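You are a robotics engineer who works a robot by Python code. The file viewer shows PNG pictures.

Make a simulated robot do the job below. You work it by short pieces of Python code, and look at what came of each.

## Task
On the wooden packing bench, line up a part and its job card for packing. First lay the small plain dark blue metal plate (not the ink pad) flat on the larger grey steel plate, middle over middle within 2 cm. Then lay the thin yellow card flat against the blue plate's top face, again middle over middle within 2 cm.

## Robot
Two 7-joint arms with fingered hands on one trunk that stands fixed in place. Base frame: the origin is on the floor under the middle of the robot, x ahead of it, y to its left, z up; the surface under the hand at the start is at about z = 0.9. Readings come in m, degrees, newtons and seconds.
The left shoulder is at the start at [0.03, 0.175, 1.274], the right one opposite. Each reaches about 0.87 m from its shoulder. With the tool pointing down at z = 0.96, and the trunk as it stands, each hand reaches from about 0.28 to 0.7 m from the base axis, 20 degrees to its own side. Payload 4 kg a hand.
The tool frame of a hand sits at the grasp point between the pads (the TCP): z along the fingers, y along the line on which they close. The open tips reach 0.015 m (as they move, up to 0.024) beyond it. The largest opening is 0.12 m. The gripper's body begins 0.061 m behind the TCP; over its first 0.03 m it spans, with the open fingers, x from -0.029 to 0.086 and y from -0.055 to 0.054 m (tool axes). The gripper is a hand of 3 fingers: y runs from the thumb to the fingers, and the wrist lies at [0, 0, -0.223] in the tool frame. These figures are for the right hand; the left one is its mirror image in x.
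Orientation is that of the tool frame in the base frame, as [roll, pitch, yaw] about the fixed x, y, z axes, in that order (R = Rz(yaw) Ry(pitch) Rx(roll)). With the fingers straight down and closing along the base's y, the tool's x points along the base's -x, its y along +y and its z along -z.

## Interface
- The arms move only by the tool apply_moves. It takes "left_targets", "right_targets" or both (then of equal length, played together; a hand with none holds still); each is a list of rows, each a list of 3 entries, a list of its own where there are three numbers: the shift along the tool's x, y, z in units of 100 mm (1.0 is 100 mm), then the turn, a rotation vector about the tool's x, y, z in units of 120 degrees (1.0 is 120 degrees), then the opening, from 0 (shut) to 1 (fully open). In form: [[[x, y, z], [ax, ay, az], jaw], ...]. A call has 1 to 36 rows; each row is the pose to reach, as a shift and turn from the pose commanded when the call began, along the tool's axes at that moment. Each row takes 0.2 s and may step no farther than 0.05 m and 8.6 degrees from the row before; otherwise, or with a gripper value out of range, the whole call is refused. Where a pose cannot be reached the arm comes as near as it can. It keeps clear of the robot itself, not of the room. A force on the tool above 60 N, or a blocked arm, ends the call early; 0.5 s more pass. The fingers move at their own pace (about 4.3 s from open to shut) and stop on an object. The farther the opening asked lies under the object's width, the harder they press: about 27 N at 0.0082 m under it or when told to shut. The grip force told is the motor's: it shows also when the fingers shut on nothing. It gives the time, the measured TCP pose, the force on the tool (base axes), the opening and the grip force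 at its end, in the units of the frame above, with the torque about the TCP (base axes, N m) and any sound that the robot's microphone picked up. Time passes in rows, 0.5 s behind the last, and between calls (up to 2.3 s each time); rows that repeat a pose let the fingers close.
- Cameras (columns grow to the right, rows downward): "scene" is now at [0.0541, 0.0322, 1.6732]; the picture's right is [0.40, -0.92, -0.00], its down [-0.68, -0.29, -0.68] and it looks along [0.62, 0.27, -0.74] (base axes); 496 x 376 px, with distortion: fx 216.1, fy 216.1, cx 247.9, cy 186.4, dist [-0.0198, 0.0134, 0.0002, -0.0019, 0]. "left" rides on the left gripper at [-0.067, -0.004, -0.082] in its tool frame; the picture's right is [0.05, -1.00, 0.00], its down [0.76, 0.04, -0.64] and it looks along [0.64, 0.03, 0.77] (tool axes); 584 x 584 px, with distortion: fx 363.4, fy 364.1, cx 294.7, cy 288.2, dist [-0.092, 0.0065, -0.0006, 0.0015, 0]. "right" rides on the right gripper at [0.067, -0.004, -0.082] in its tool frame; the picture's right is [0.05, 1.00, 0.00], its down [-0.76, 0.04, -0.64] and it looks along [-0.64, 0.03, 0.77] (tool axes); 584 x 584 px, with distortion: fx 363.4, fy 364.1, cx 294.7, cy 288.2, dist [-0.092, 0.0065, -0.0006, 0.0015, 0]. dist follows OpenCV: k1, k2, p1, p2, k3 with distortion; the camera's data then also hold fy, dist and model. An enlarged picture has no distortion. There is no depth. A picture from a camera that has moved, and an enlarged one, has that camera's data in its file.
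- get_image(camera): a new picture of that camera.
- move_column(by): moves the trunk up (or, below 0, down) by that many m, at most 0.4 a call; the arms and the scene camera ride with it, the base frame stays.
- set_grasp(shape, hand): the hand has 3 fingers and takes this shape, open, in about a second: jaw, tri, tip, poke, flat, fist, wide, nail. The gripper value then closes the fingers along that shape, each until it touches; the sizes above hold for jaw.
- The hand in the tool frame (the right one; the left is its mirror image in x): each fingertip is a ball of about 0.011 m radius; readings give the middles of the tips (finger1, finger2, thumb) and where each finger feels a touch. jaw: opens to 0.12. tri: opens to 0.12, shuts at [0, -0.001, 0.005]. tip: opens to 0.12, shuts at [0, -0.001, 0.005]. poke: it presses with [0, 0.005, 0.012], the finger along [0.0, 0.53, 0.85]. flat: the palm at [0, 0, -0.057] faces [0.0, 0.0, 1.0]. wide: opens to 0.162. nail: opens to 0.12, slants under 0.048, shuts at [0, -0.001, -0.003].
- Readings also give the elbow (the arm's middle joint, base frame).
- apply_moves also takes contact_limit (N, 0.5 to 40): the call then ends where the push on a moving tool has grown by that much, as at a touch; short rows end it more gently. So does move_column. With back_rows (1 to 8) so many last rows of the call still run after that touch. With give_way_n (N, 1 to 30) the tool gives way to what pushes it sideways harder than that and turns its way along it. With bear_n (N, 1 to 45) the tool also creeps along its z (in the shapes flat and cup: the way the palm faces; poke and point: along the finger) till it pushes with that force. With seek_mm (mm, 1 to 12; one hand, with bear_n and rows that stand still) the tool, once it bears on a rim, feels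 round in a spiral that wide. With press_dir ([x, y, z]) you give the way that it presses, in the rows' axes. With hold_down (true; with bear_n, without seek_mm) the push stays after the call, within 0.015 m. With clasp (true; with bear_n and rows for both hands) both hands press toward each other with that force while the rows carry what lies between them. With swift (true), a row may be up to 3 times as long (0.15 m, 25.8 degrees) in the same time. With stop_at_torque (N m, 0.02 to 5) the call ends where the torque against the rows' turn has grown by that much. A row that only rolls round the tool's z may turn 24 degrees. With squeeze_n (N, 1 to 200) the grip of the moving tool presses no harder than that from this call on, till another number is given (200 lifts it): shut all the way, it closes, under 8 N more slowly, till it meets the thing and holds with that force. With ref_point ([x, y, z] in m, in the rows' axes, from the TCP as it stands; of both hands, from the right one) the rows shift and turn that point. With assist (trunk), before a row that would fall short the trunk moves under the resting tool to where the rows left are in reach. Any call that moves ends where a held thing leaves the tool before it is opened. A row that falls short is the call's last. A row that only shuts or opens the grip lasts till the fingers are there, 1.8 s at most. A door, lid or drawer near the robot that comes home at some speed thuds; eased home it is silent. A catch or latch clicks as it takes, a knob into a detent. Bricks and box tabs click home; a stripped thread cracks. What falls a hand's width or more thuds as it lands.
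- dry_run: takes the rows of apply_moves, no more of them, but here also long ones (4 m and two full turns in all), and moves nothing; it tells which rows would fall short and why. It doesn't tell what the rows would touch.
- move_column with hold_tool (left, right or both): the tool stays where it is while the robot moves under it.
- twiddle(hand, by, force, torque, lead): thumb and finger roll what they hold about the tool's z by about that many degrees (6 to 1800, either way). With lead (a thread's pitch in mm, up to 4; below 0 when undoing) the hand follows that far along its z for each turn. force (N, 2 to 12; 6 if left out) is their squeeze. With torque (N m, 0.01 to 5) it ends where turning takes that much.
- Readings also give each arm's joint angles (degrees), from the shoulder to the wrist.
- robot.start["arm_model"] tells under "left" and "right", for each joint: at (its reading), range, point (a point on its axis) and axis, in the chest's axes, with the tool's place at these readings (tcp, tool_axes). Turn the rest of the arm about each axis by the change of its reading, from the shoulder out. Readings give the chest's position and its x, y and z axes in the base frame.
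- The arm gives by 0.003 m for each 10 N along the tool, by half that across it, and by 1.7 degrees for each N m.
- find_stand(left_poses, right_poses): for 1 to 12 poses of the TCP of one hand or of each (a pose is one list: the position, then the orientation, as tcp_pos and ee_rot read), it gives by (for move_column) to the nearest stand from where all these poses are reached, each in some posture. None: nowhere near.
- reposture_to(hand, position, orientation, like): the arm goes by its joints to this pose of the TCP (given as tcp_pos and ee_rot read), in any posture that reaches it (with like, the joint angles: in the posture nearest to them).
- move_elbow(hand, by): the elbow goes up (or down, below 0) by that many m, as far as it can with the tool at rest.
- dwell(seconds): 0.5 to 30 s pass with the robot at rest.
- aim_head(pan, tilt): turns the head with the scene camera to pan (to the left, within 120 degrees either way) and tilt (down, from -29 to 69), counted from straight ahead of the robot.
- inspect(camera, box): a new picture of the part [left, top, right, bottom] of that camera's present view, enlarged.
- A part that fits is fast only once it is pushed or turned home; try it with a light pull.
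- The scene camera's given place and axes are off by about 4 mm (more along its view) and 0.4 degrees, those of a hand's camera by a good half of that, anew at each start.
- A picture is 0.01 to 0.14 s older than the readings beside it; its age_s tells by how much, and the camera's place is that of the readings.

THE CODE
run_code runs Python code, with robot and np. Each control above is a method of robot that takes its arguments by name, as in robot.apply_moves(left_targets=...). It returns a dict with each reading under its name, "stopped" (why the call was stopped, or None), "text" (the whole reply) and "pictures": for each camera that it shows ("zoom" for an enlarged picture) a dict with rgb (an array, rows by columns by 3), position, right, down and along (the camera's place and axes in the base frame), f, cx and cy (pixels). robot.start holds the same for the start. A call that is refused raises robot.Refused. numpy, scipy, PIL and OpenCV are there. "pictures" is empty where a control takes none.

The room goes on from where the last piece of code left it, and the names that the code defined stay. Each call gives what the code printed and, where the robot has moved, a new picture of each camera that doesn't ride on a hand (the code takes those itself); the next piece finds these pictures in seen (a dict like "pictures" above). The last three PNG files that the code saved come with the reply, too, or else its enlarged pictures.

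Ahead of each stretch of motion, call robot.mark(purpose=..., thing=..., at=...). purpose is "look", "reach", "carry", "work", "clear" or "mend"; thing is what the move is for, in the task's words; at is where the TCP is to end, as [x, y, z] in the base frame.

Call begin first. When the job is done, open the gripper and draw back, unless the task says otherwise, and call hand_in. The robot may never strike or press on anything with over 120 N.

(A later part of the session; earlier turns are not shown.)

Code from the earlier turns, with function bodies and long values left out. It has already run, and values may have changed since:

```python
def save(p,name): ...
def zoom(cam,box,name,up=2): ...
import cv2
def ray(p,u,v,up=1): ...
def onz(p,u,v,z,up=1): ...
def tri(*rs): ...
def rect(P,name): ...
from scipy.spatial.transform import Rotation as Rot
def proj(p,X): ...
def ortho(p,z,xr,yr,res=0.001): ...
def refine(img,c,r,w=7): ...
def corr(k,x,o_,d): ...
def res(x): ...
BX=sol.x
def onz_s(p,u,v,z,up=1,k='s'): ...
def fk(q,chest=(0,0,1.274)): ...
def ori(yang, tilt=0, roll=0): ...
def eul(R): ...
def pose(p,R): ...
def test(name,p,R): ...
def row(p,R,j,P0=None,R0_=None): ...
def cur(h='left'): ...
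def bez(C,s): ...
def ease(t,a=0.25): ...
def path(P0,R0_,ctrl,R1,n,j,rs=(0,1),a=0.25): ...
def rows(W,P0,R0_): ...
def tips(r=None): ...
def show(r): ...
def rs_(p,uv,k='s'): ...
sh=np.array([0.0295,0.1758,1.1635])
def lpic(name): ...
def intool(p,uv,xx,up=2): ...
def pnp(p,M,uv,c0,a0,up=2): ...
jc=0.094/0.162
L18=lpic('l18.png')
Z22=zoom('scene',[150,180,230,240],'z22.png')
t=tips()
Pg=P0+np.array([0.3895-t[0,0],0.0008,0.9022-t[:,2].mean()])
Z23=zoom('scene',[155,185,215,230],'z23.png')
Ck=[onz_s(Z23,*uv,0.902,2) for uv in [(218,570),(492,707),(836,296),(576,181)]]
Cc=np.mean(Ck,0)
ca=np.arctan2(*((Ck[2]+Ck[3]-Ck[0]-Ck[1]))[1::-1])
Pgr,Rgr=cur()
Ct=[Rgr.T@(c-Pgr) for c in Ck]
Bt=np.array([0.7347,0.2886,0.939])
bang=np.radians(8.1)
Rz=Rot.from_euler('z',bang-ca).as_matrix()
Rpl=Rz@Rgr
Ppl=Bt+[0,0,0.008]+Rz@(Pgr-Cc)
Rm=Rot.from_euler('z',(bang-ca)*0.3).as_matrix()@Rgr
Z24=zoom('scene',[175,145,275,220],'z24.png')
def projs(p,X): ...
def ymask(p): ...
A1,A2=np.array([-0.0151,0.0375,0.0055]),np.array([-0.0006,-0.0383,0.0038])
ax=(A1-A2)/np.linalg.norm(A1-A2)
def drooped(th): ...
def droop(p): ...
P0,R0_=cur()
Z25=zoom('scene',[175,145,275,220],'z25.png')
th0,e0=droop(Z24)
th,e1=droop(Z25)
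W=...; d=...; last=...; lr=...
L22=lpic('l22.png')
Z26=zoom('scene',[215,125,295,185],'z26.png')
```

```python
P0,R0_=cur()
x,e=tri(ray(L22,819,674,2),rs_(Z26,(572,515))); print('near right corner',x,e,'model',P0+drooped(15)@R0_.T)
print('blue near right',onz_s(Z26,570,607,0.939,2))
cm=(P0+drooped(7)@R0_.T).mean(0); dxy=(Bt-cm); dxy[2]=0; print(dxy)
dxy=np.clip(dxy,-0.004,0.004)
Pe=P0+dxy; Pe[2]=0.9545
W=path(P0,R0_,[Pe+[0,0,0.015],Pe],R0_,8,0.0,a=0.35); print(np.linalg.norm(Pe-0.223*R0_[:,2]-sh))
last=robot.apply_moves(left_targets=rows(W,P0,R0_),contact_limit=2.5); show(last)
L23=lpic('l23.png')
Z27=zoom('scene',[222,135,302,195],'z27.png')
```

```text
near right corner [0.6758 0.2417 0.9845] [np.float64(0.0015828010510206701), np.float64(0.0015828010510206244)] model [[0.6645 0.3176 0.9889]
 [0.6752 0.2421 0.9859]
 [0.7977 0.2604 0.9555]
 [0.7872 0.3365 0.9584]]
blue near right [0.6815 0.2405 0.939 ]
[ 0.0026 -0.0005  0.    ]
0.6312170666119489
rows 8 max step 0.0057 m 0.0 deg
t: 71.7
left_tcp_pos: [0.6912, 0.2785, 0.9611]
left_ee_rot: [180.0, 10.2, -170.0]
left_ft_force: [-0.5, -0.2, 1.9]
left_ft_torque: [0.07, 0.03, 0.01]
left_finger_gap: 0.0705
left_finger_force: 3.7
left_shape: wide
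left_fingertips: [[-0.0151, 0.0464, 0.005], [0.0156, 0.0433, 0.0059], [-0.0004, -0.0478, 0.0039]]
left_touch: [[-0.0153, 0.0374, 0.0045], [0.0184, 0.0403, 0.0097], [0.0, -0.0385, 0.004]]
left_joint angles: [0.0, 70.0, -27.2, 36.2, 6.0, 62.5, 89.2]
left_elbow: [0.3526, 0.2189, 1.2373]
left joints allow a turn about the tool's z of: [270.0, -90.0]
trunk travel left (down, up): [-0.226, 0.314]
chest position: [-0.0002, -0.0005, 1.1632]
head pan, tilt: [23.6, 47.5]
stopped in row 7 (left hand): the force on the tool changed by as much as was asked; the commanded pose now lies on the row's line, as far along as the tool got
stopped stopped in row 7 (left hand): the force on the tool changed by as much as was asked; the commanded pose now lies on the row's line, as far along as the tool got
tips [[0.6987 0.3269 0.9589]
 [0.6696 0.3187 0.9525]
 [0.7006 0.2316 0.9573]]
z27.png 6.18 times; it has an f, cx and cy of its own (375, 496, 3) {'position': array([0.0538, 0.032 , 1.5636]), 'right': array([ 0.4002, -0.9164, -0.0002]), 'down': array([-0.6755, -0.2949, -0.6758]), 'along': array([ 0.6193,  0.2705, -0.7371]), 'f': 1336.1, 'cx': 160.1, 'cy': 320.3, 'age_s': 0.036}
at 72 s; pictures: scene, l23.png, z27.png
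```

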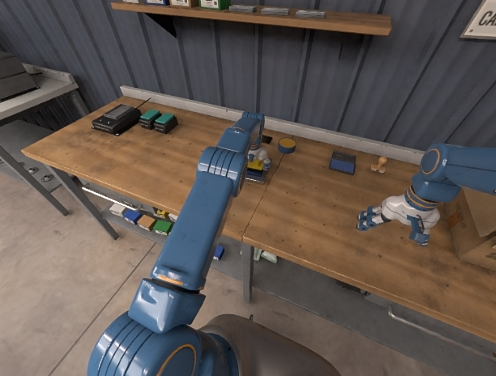

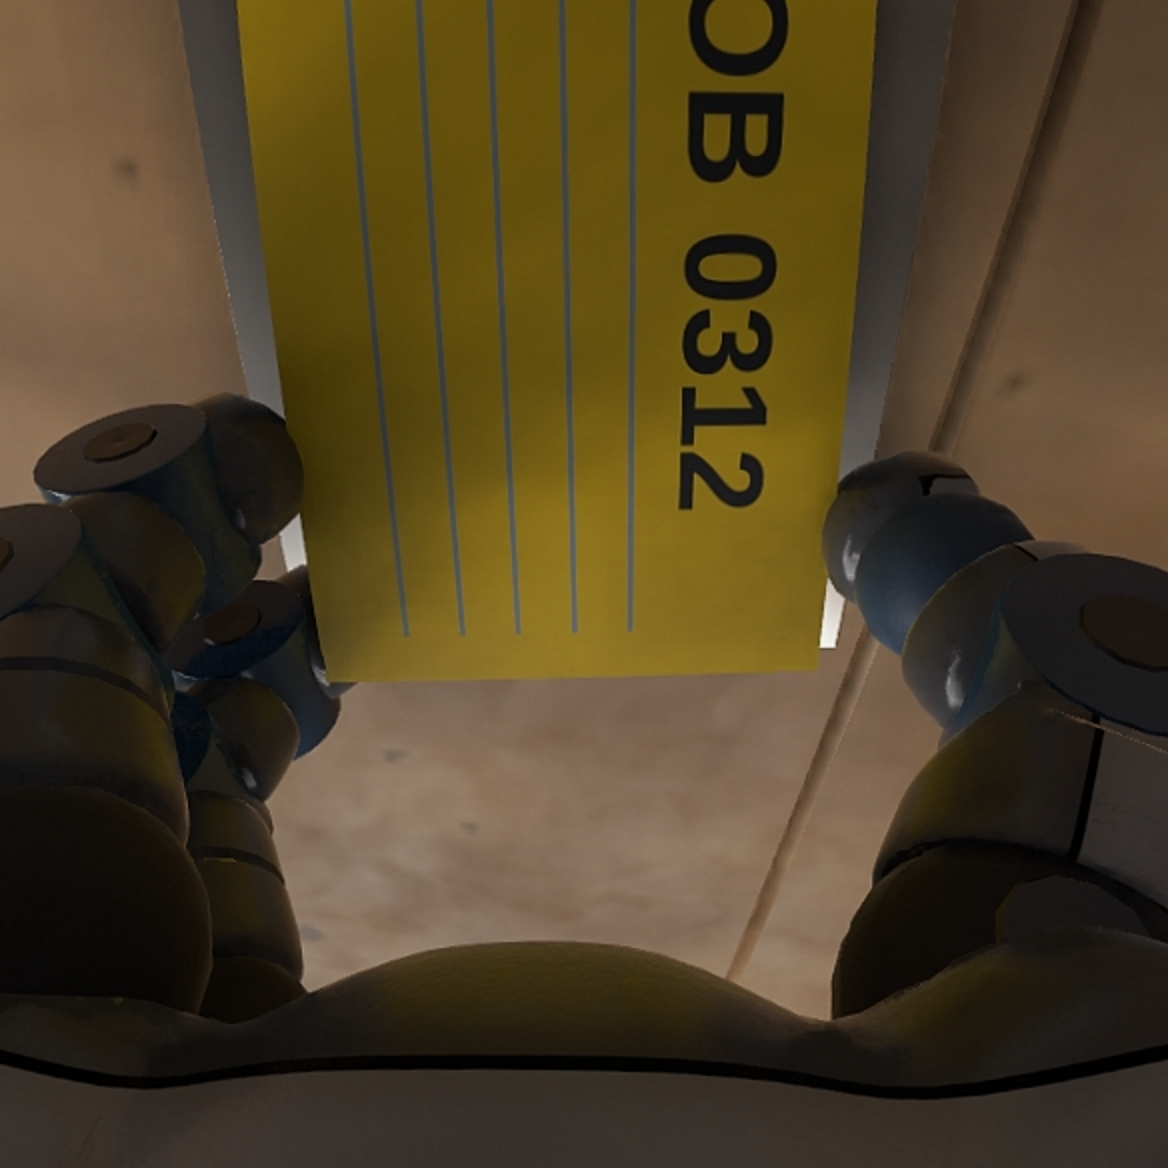

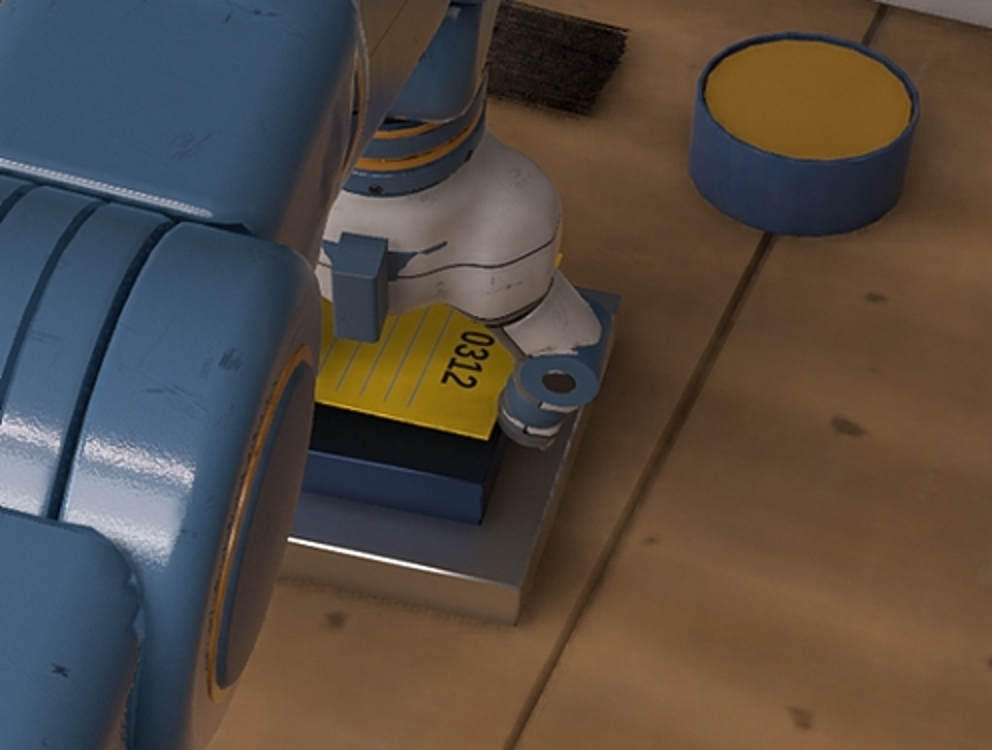

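```python
P0,R0_=cur(); jo=0.104/0.162
robot.mark(purpose='clear',thing='thin yellow card',at=[float(v) for v in P0])
last=robot.apply_moves(left_targets=[[[0,0,0],[0,0,0],jo]]); show(last)
L24=lpic('l24.png')
Z28=zoom('scene',[222,135,302,195],'z28.png')
```

```text
t: 73.6
left_tcp_pos: [0.6917, 0.2793, 0.9614]
left_ee_rot: [-179.9, 10.2, -170.0]
left_ft_force: [0.0, -0.1, 0.0]
left_mean force: [-0.03, -0.29, 0.4]
left_ft_torque: [0.01, -0.03, -0.03]
left_finger_gap: 0.1053
left_finger_force: 0.0
left_shape: wide
left_fingertips: [[-0.015, 0.0614, 0.0055], [0.0151, 0.0626, 0.0047], [0.0, -0.0644, 0.0045]]
left_joint angles: [-0.1, 69.6, -27.2, 36.9, 6.0, 62.2, 89.1]
left_elbow: [0.3524, 0.2198, 1.238]
left joints allow a turn about the tool's z of: [270.0, -90.0]
trunk travel left (down, up): [-0.226, 0.314]
chest position: [0.0001, -0.0004, 1.1633]
head pan, tilt: [23.6, 47.5]
stopped None
tips [[0.6966 0.3425 0.9585]
 [0.667  0.3385 0.954 ]
 [0.7036 0.216  0.9571]]
z28.png 6.18 times; it has an f, cx and cy of its own (375, 496, 3) {'position': array([0.0542, 0.0321, 1.5636]), 'right': array([ 0.4002, -0.9164, -0.0002]), 'down': array([-0.6757, -0.2949, -0.6756]), 'along': array([ 0.6191,  0.2705, -0.7373]), 'f': 1336.1, 'cx': 160.1, 'cy': 320.3, 'age_s': 0.027}
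at 74 s; pictures: scene, l24.png, z28.png
```

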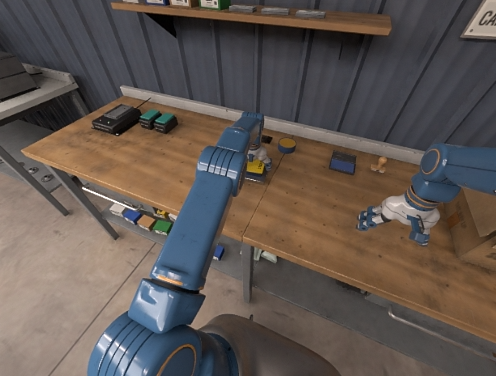

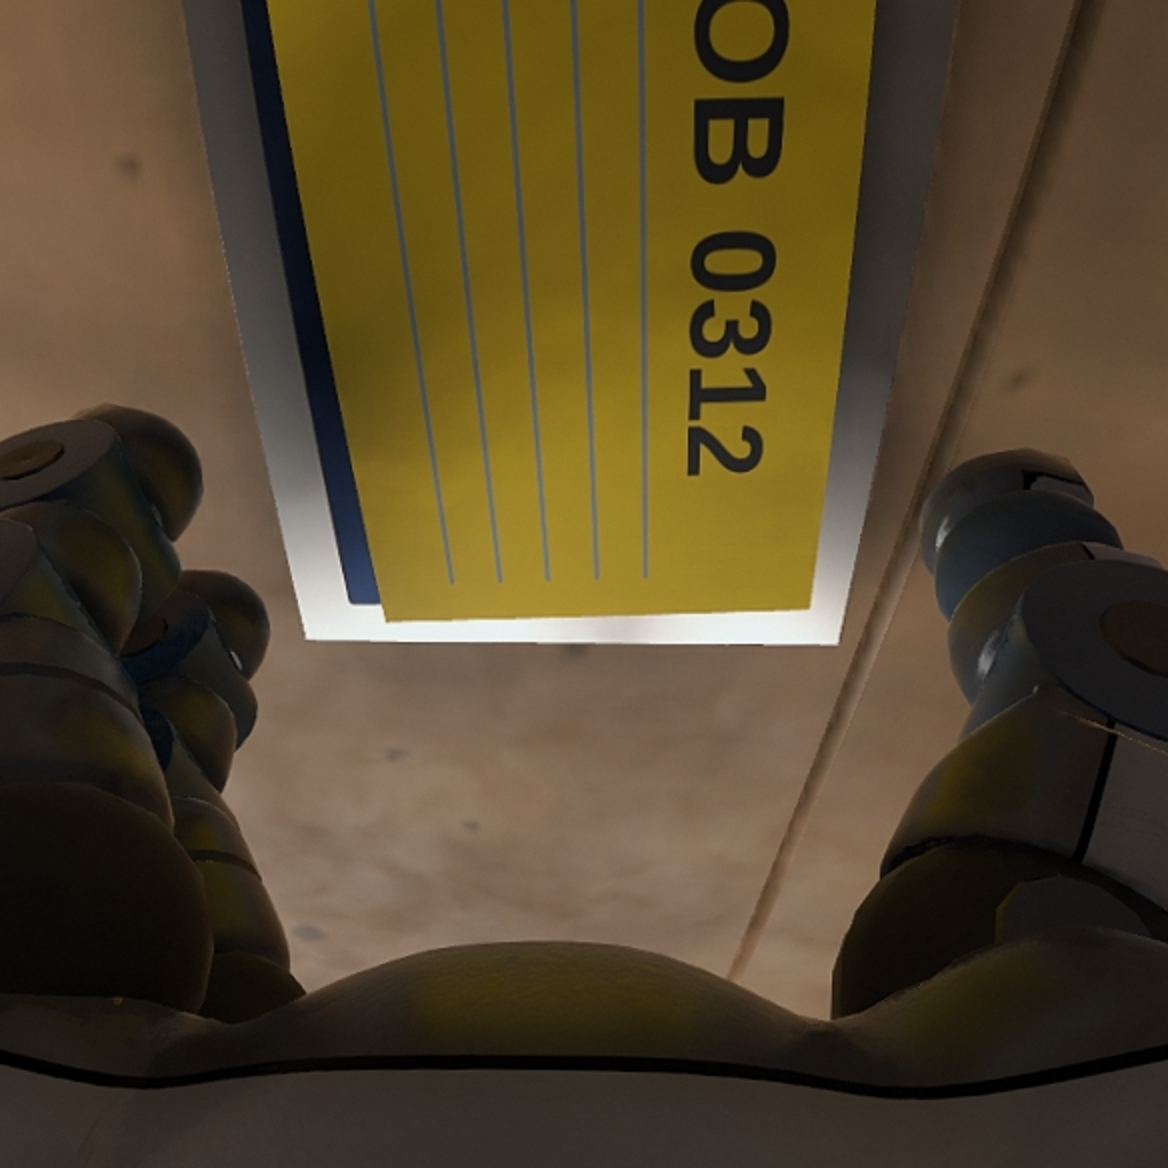

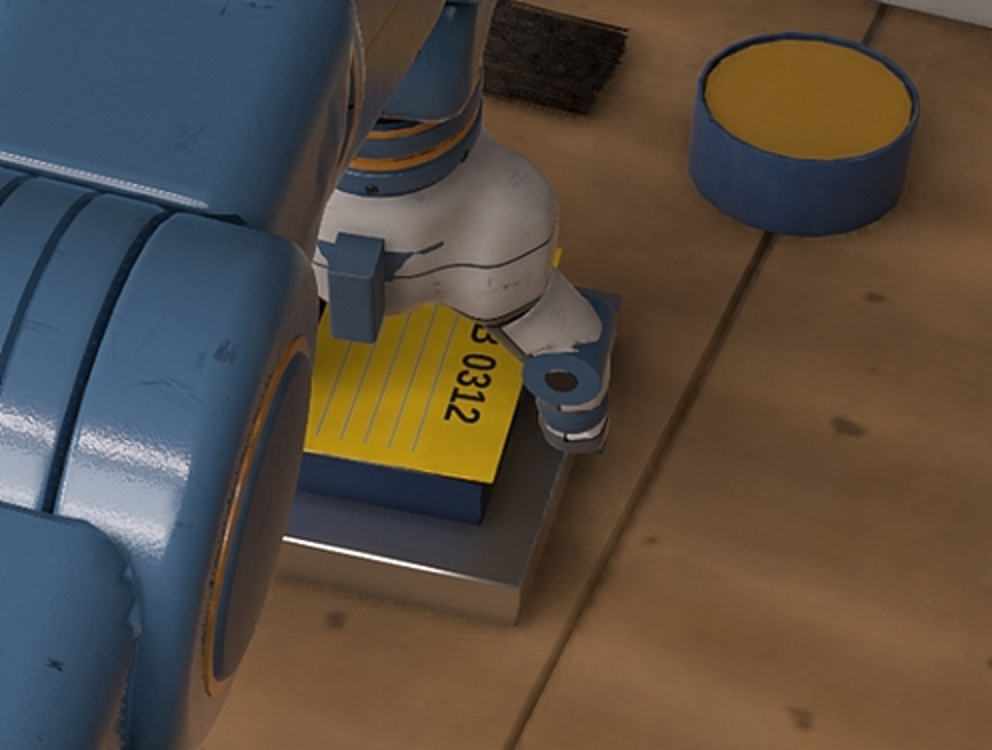

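```python
P0,R0_=cur(); Pe=np.array([0.55,0.36,1.08])
W=path(P0,R0_,[P0+[-0.015,0,0.08],Pe],R0_,10,0.12/0.162,a=0.4)
lr=rows(W,P0,R0_); d=robot.dry_run(left_targets=lr)['text']; print(d)
if d.startswith('every row'):
    robot.mark(purpose='clear',thing='thin yellow card',at=[float(v) for v in Pe])
    last=robot.apply_moves(left_targets=lr); show(last)
Z29=zoom('scene',[222,135,302,195],'z29.png')
Z30=zoom('scene',[200,90,420,256],'z30.png')
```

```text
rows 10 max step 0.0363 m 0.0 deg
every row is in reach
left fingertips at the last pose, as now bent (base frame): [[0.555, 0.424, 1.078], [0.525, 0.42, 1.072], [0.562, 0.297, 1.076]]
t: 76.0
left_tcp_pos: [0.5501, 0.3614, 1.0788]
left_ee_rot: [-179.9, 10.2, -170.0]
left_ft_force: [-0.7, -0.4, 1.0]
left_ft_torque: [0.02, 0.03, -0.04]
left_finger_gap: 0.1197
left_finger_force: 0.1
left_shape: wide
left_fingertips: [[-0.015, 0.0685, 0.0074], [0.0148, 0.0698, 0.0044], [0.0003, -0.0719, 0.0028]]
left_joint angles: [-7.1, 33.1, -32.5, 82.3, 0.1, 51.7, 79.7]
left_elbow: [0.2365, 0.26, 1.4127]
left joints allow a turn about the tool's z of: [280.0, -130.0]
trunk travel left (down, up): [-0.226, 0.314]
chest position: [0.0, -0.0003, 1.1632]
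head pan, tilt: [23.6, 47.5]
stopped None
tips [[0.5541 0.4316 1.0741]
 [0.5244 0.4277 1.0717]
 [0.5628 0.2906 1.0761]]
z29.png 6.18 times; it has an f, cx and cy of its own (375, 496, 3) {'position': array([0.0541, 0.0322, 1.5635]), 'right': array([ 0.4002, -0.9164, -0.0001]), 'down': array([-0.6757, -0.295 , -0.6756]), 'along': array([ 0.6191,  0.2704, -0.7373]), 'f': 1336.1, 'cx': 160.1, 'cy': 320.3, 'age_s': 0.025}
z30.png 2.23 times; it has an f, cx and cy of its own (375, 496, 3) {'position': array([0.0541, 0.0322, 1.5635]), 'right': array([ 0.4002, -0.9164, -0.0001]), 'down': array([-0.6757, -0.295 , -0.6756]), 'along': array([ 0.6191,  0.2704, -0.7373]), 'f': 482.3, 'cx': 107.0, 'cy': 217.8, 'age_s': 0.025}
at 76 s; pictures: scene, z29.png, z30.png
```

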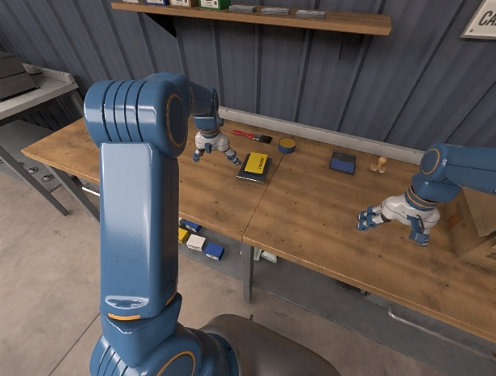

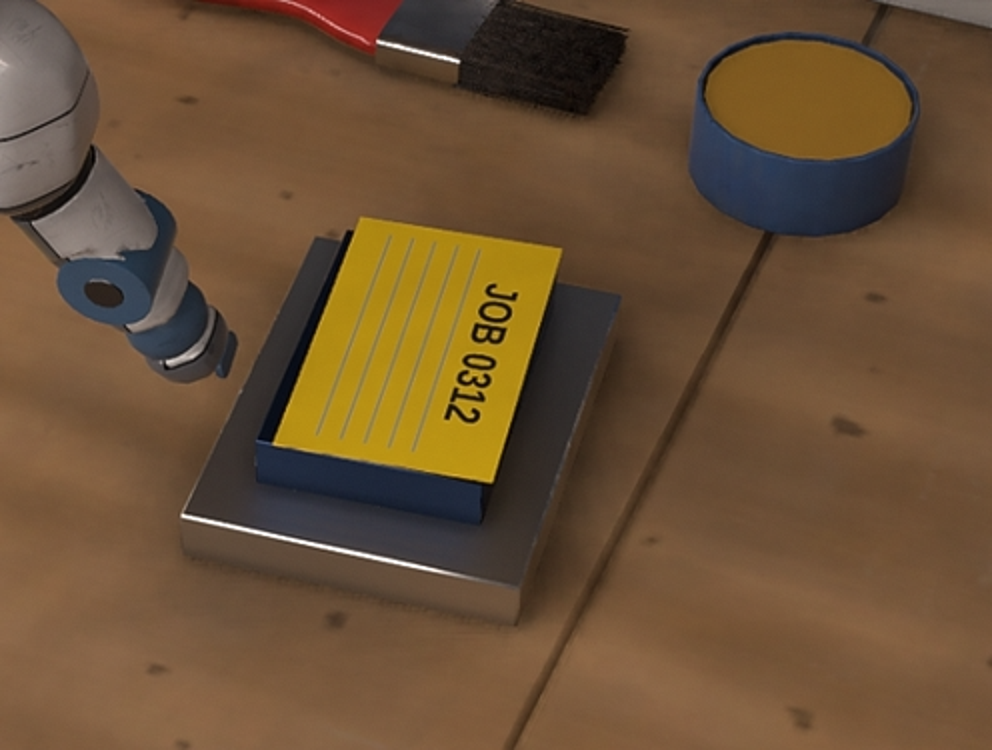

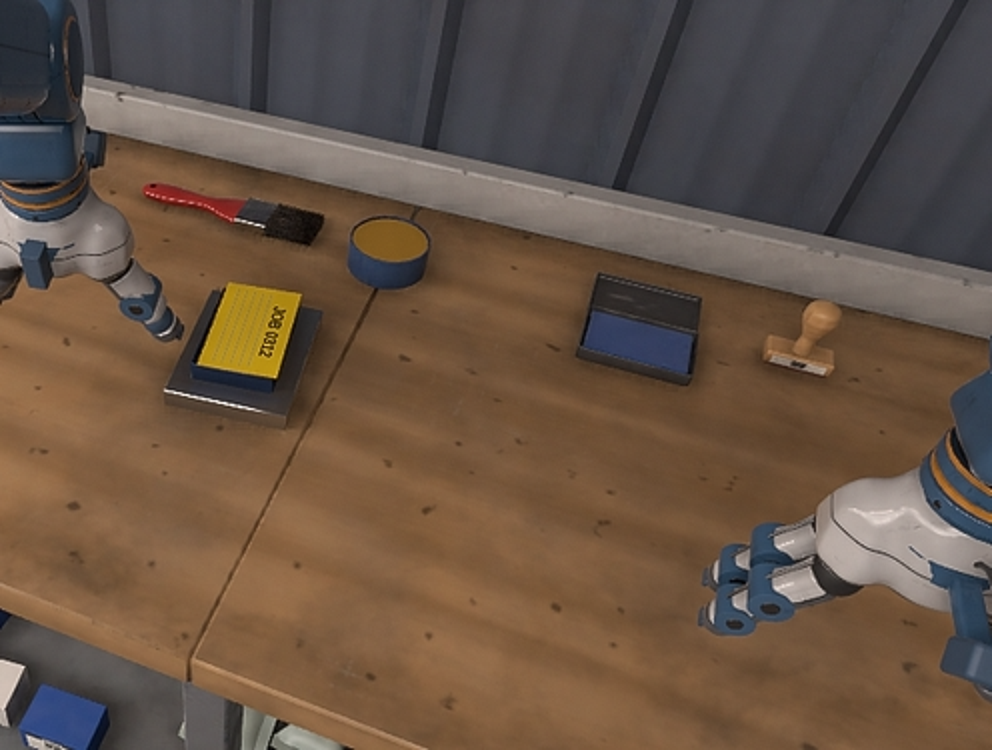

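```python
g=np.mean([onz_s(Z29,*uv,0.919,2) for uv in [(181,515),(520,587),(621,296),(316,238)]],0)
b=(onz_s(Z29,483,484,0.939,2)+onz_s(Z29,347,231,0.939,2))/2
K=[onz_s(Z29,*uv,0.9415,2) for uv in [(273,442),(493,482),(562,248),(360,217)]]; rect(K,'card'); k=np.mean(K,0)
print('blue-grey',np.linalg.norm((b-g)[:2]),'card-blue',np.linalg.norm((k-b)[:2]))
print(tri(ray(L24,385,621,2),rs_(Z29,(273,442))),tri(ray(L24,810,608,2),rs_(Z29,(493,482))),tri(ray(L24,349,603,2),rs_(Z29,(257,441))))
```

```text
card [[0.6689 0.3133 0.9415]
 [0.6805 0.2371 0.9415]
 [0.8077 0.2583 0.9415]
 [0.7947 0.3338 0.9415]] centre [0.738  0.2856 0.9415]
  side 0.0770 ang -81.4
  side 0.1289 ang 9.4
  side 0.0766 ang 99.7
  side 0.1275 ang -170.7
blue-grey 0.004056014786706762 card-blue 0.004564584991453942
(array([0.6661, 0.3137, 0.9448]), [np.float64(0.001781429341003475), np.float64(0.0017814293410035788)]) (array([0.6778, 0.2379, 0.9433]), [np.float64(0.001638490799561594), np.float64(0.0016384907995616693)]) (array([0.6673, 0.3206, 0.942 ]), [np.float64(0.0021758585622414046), np.float64(0.0021758585622414076)])
at 76 s; pictures: none, as the robot has not moved
```

Request:
hand_in()

```text
Handed in.
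```

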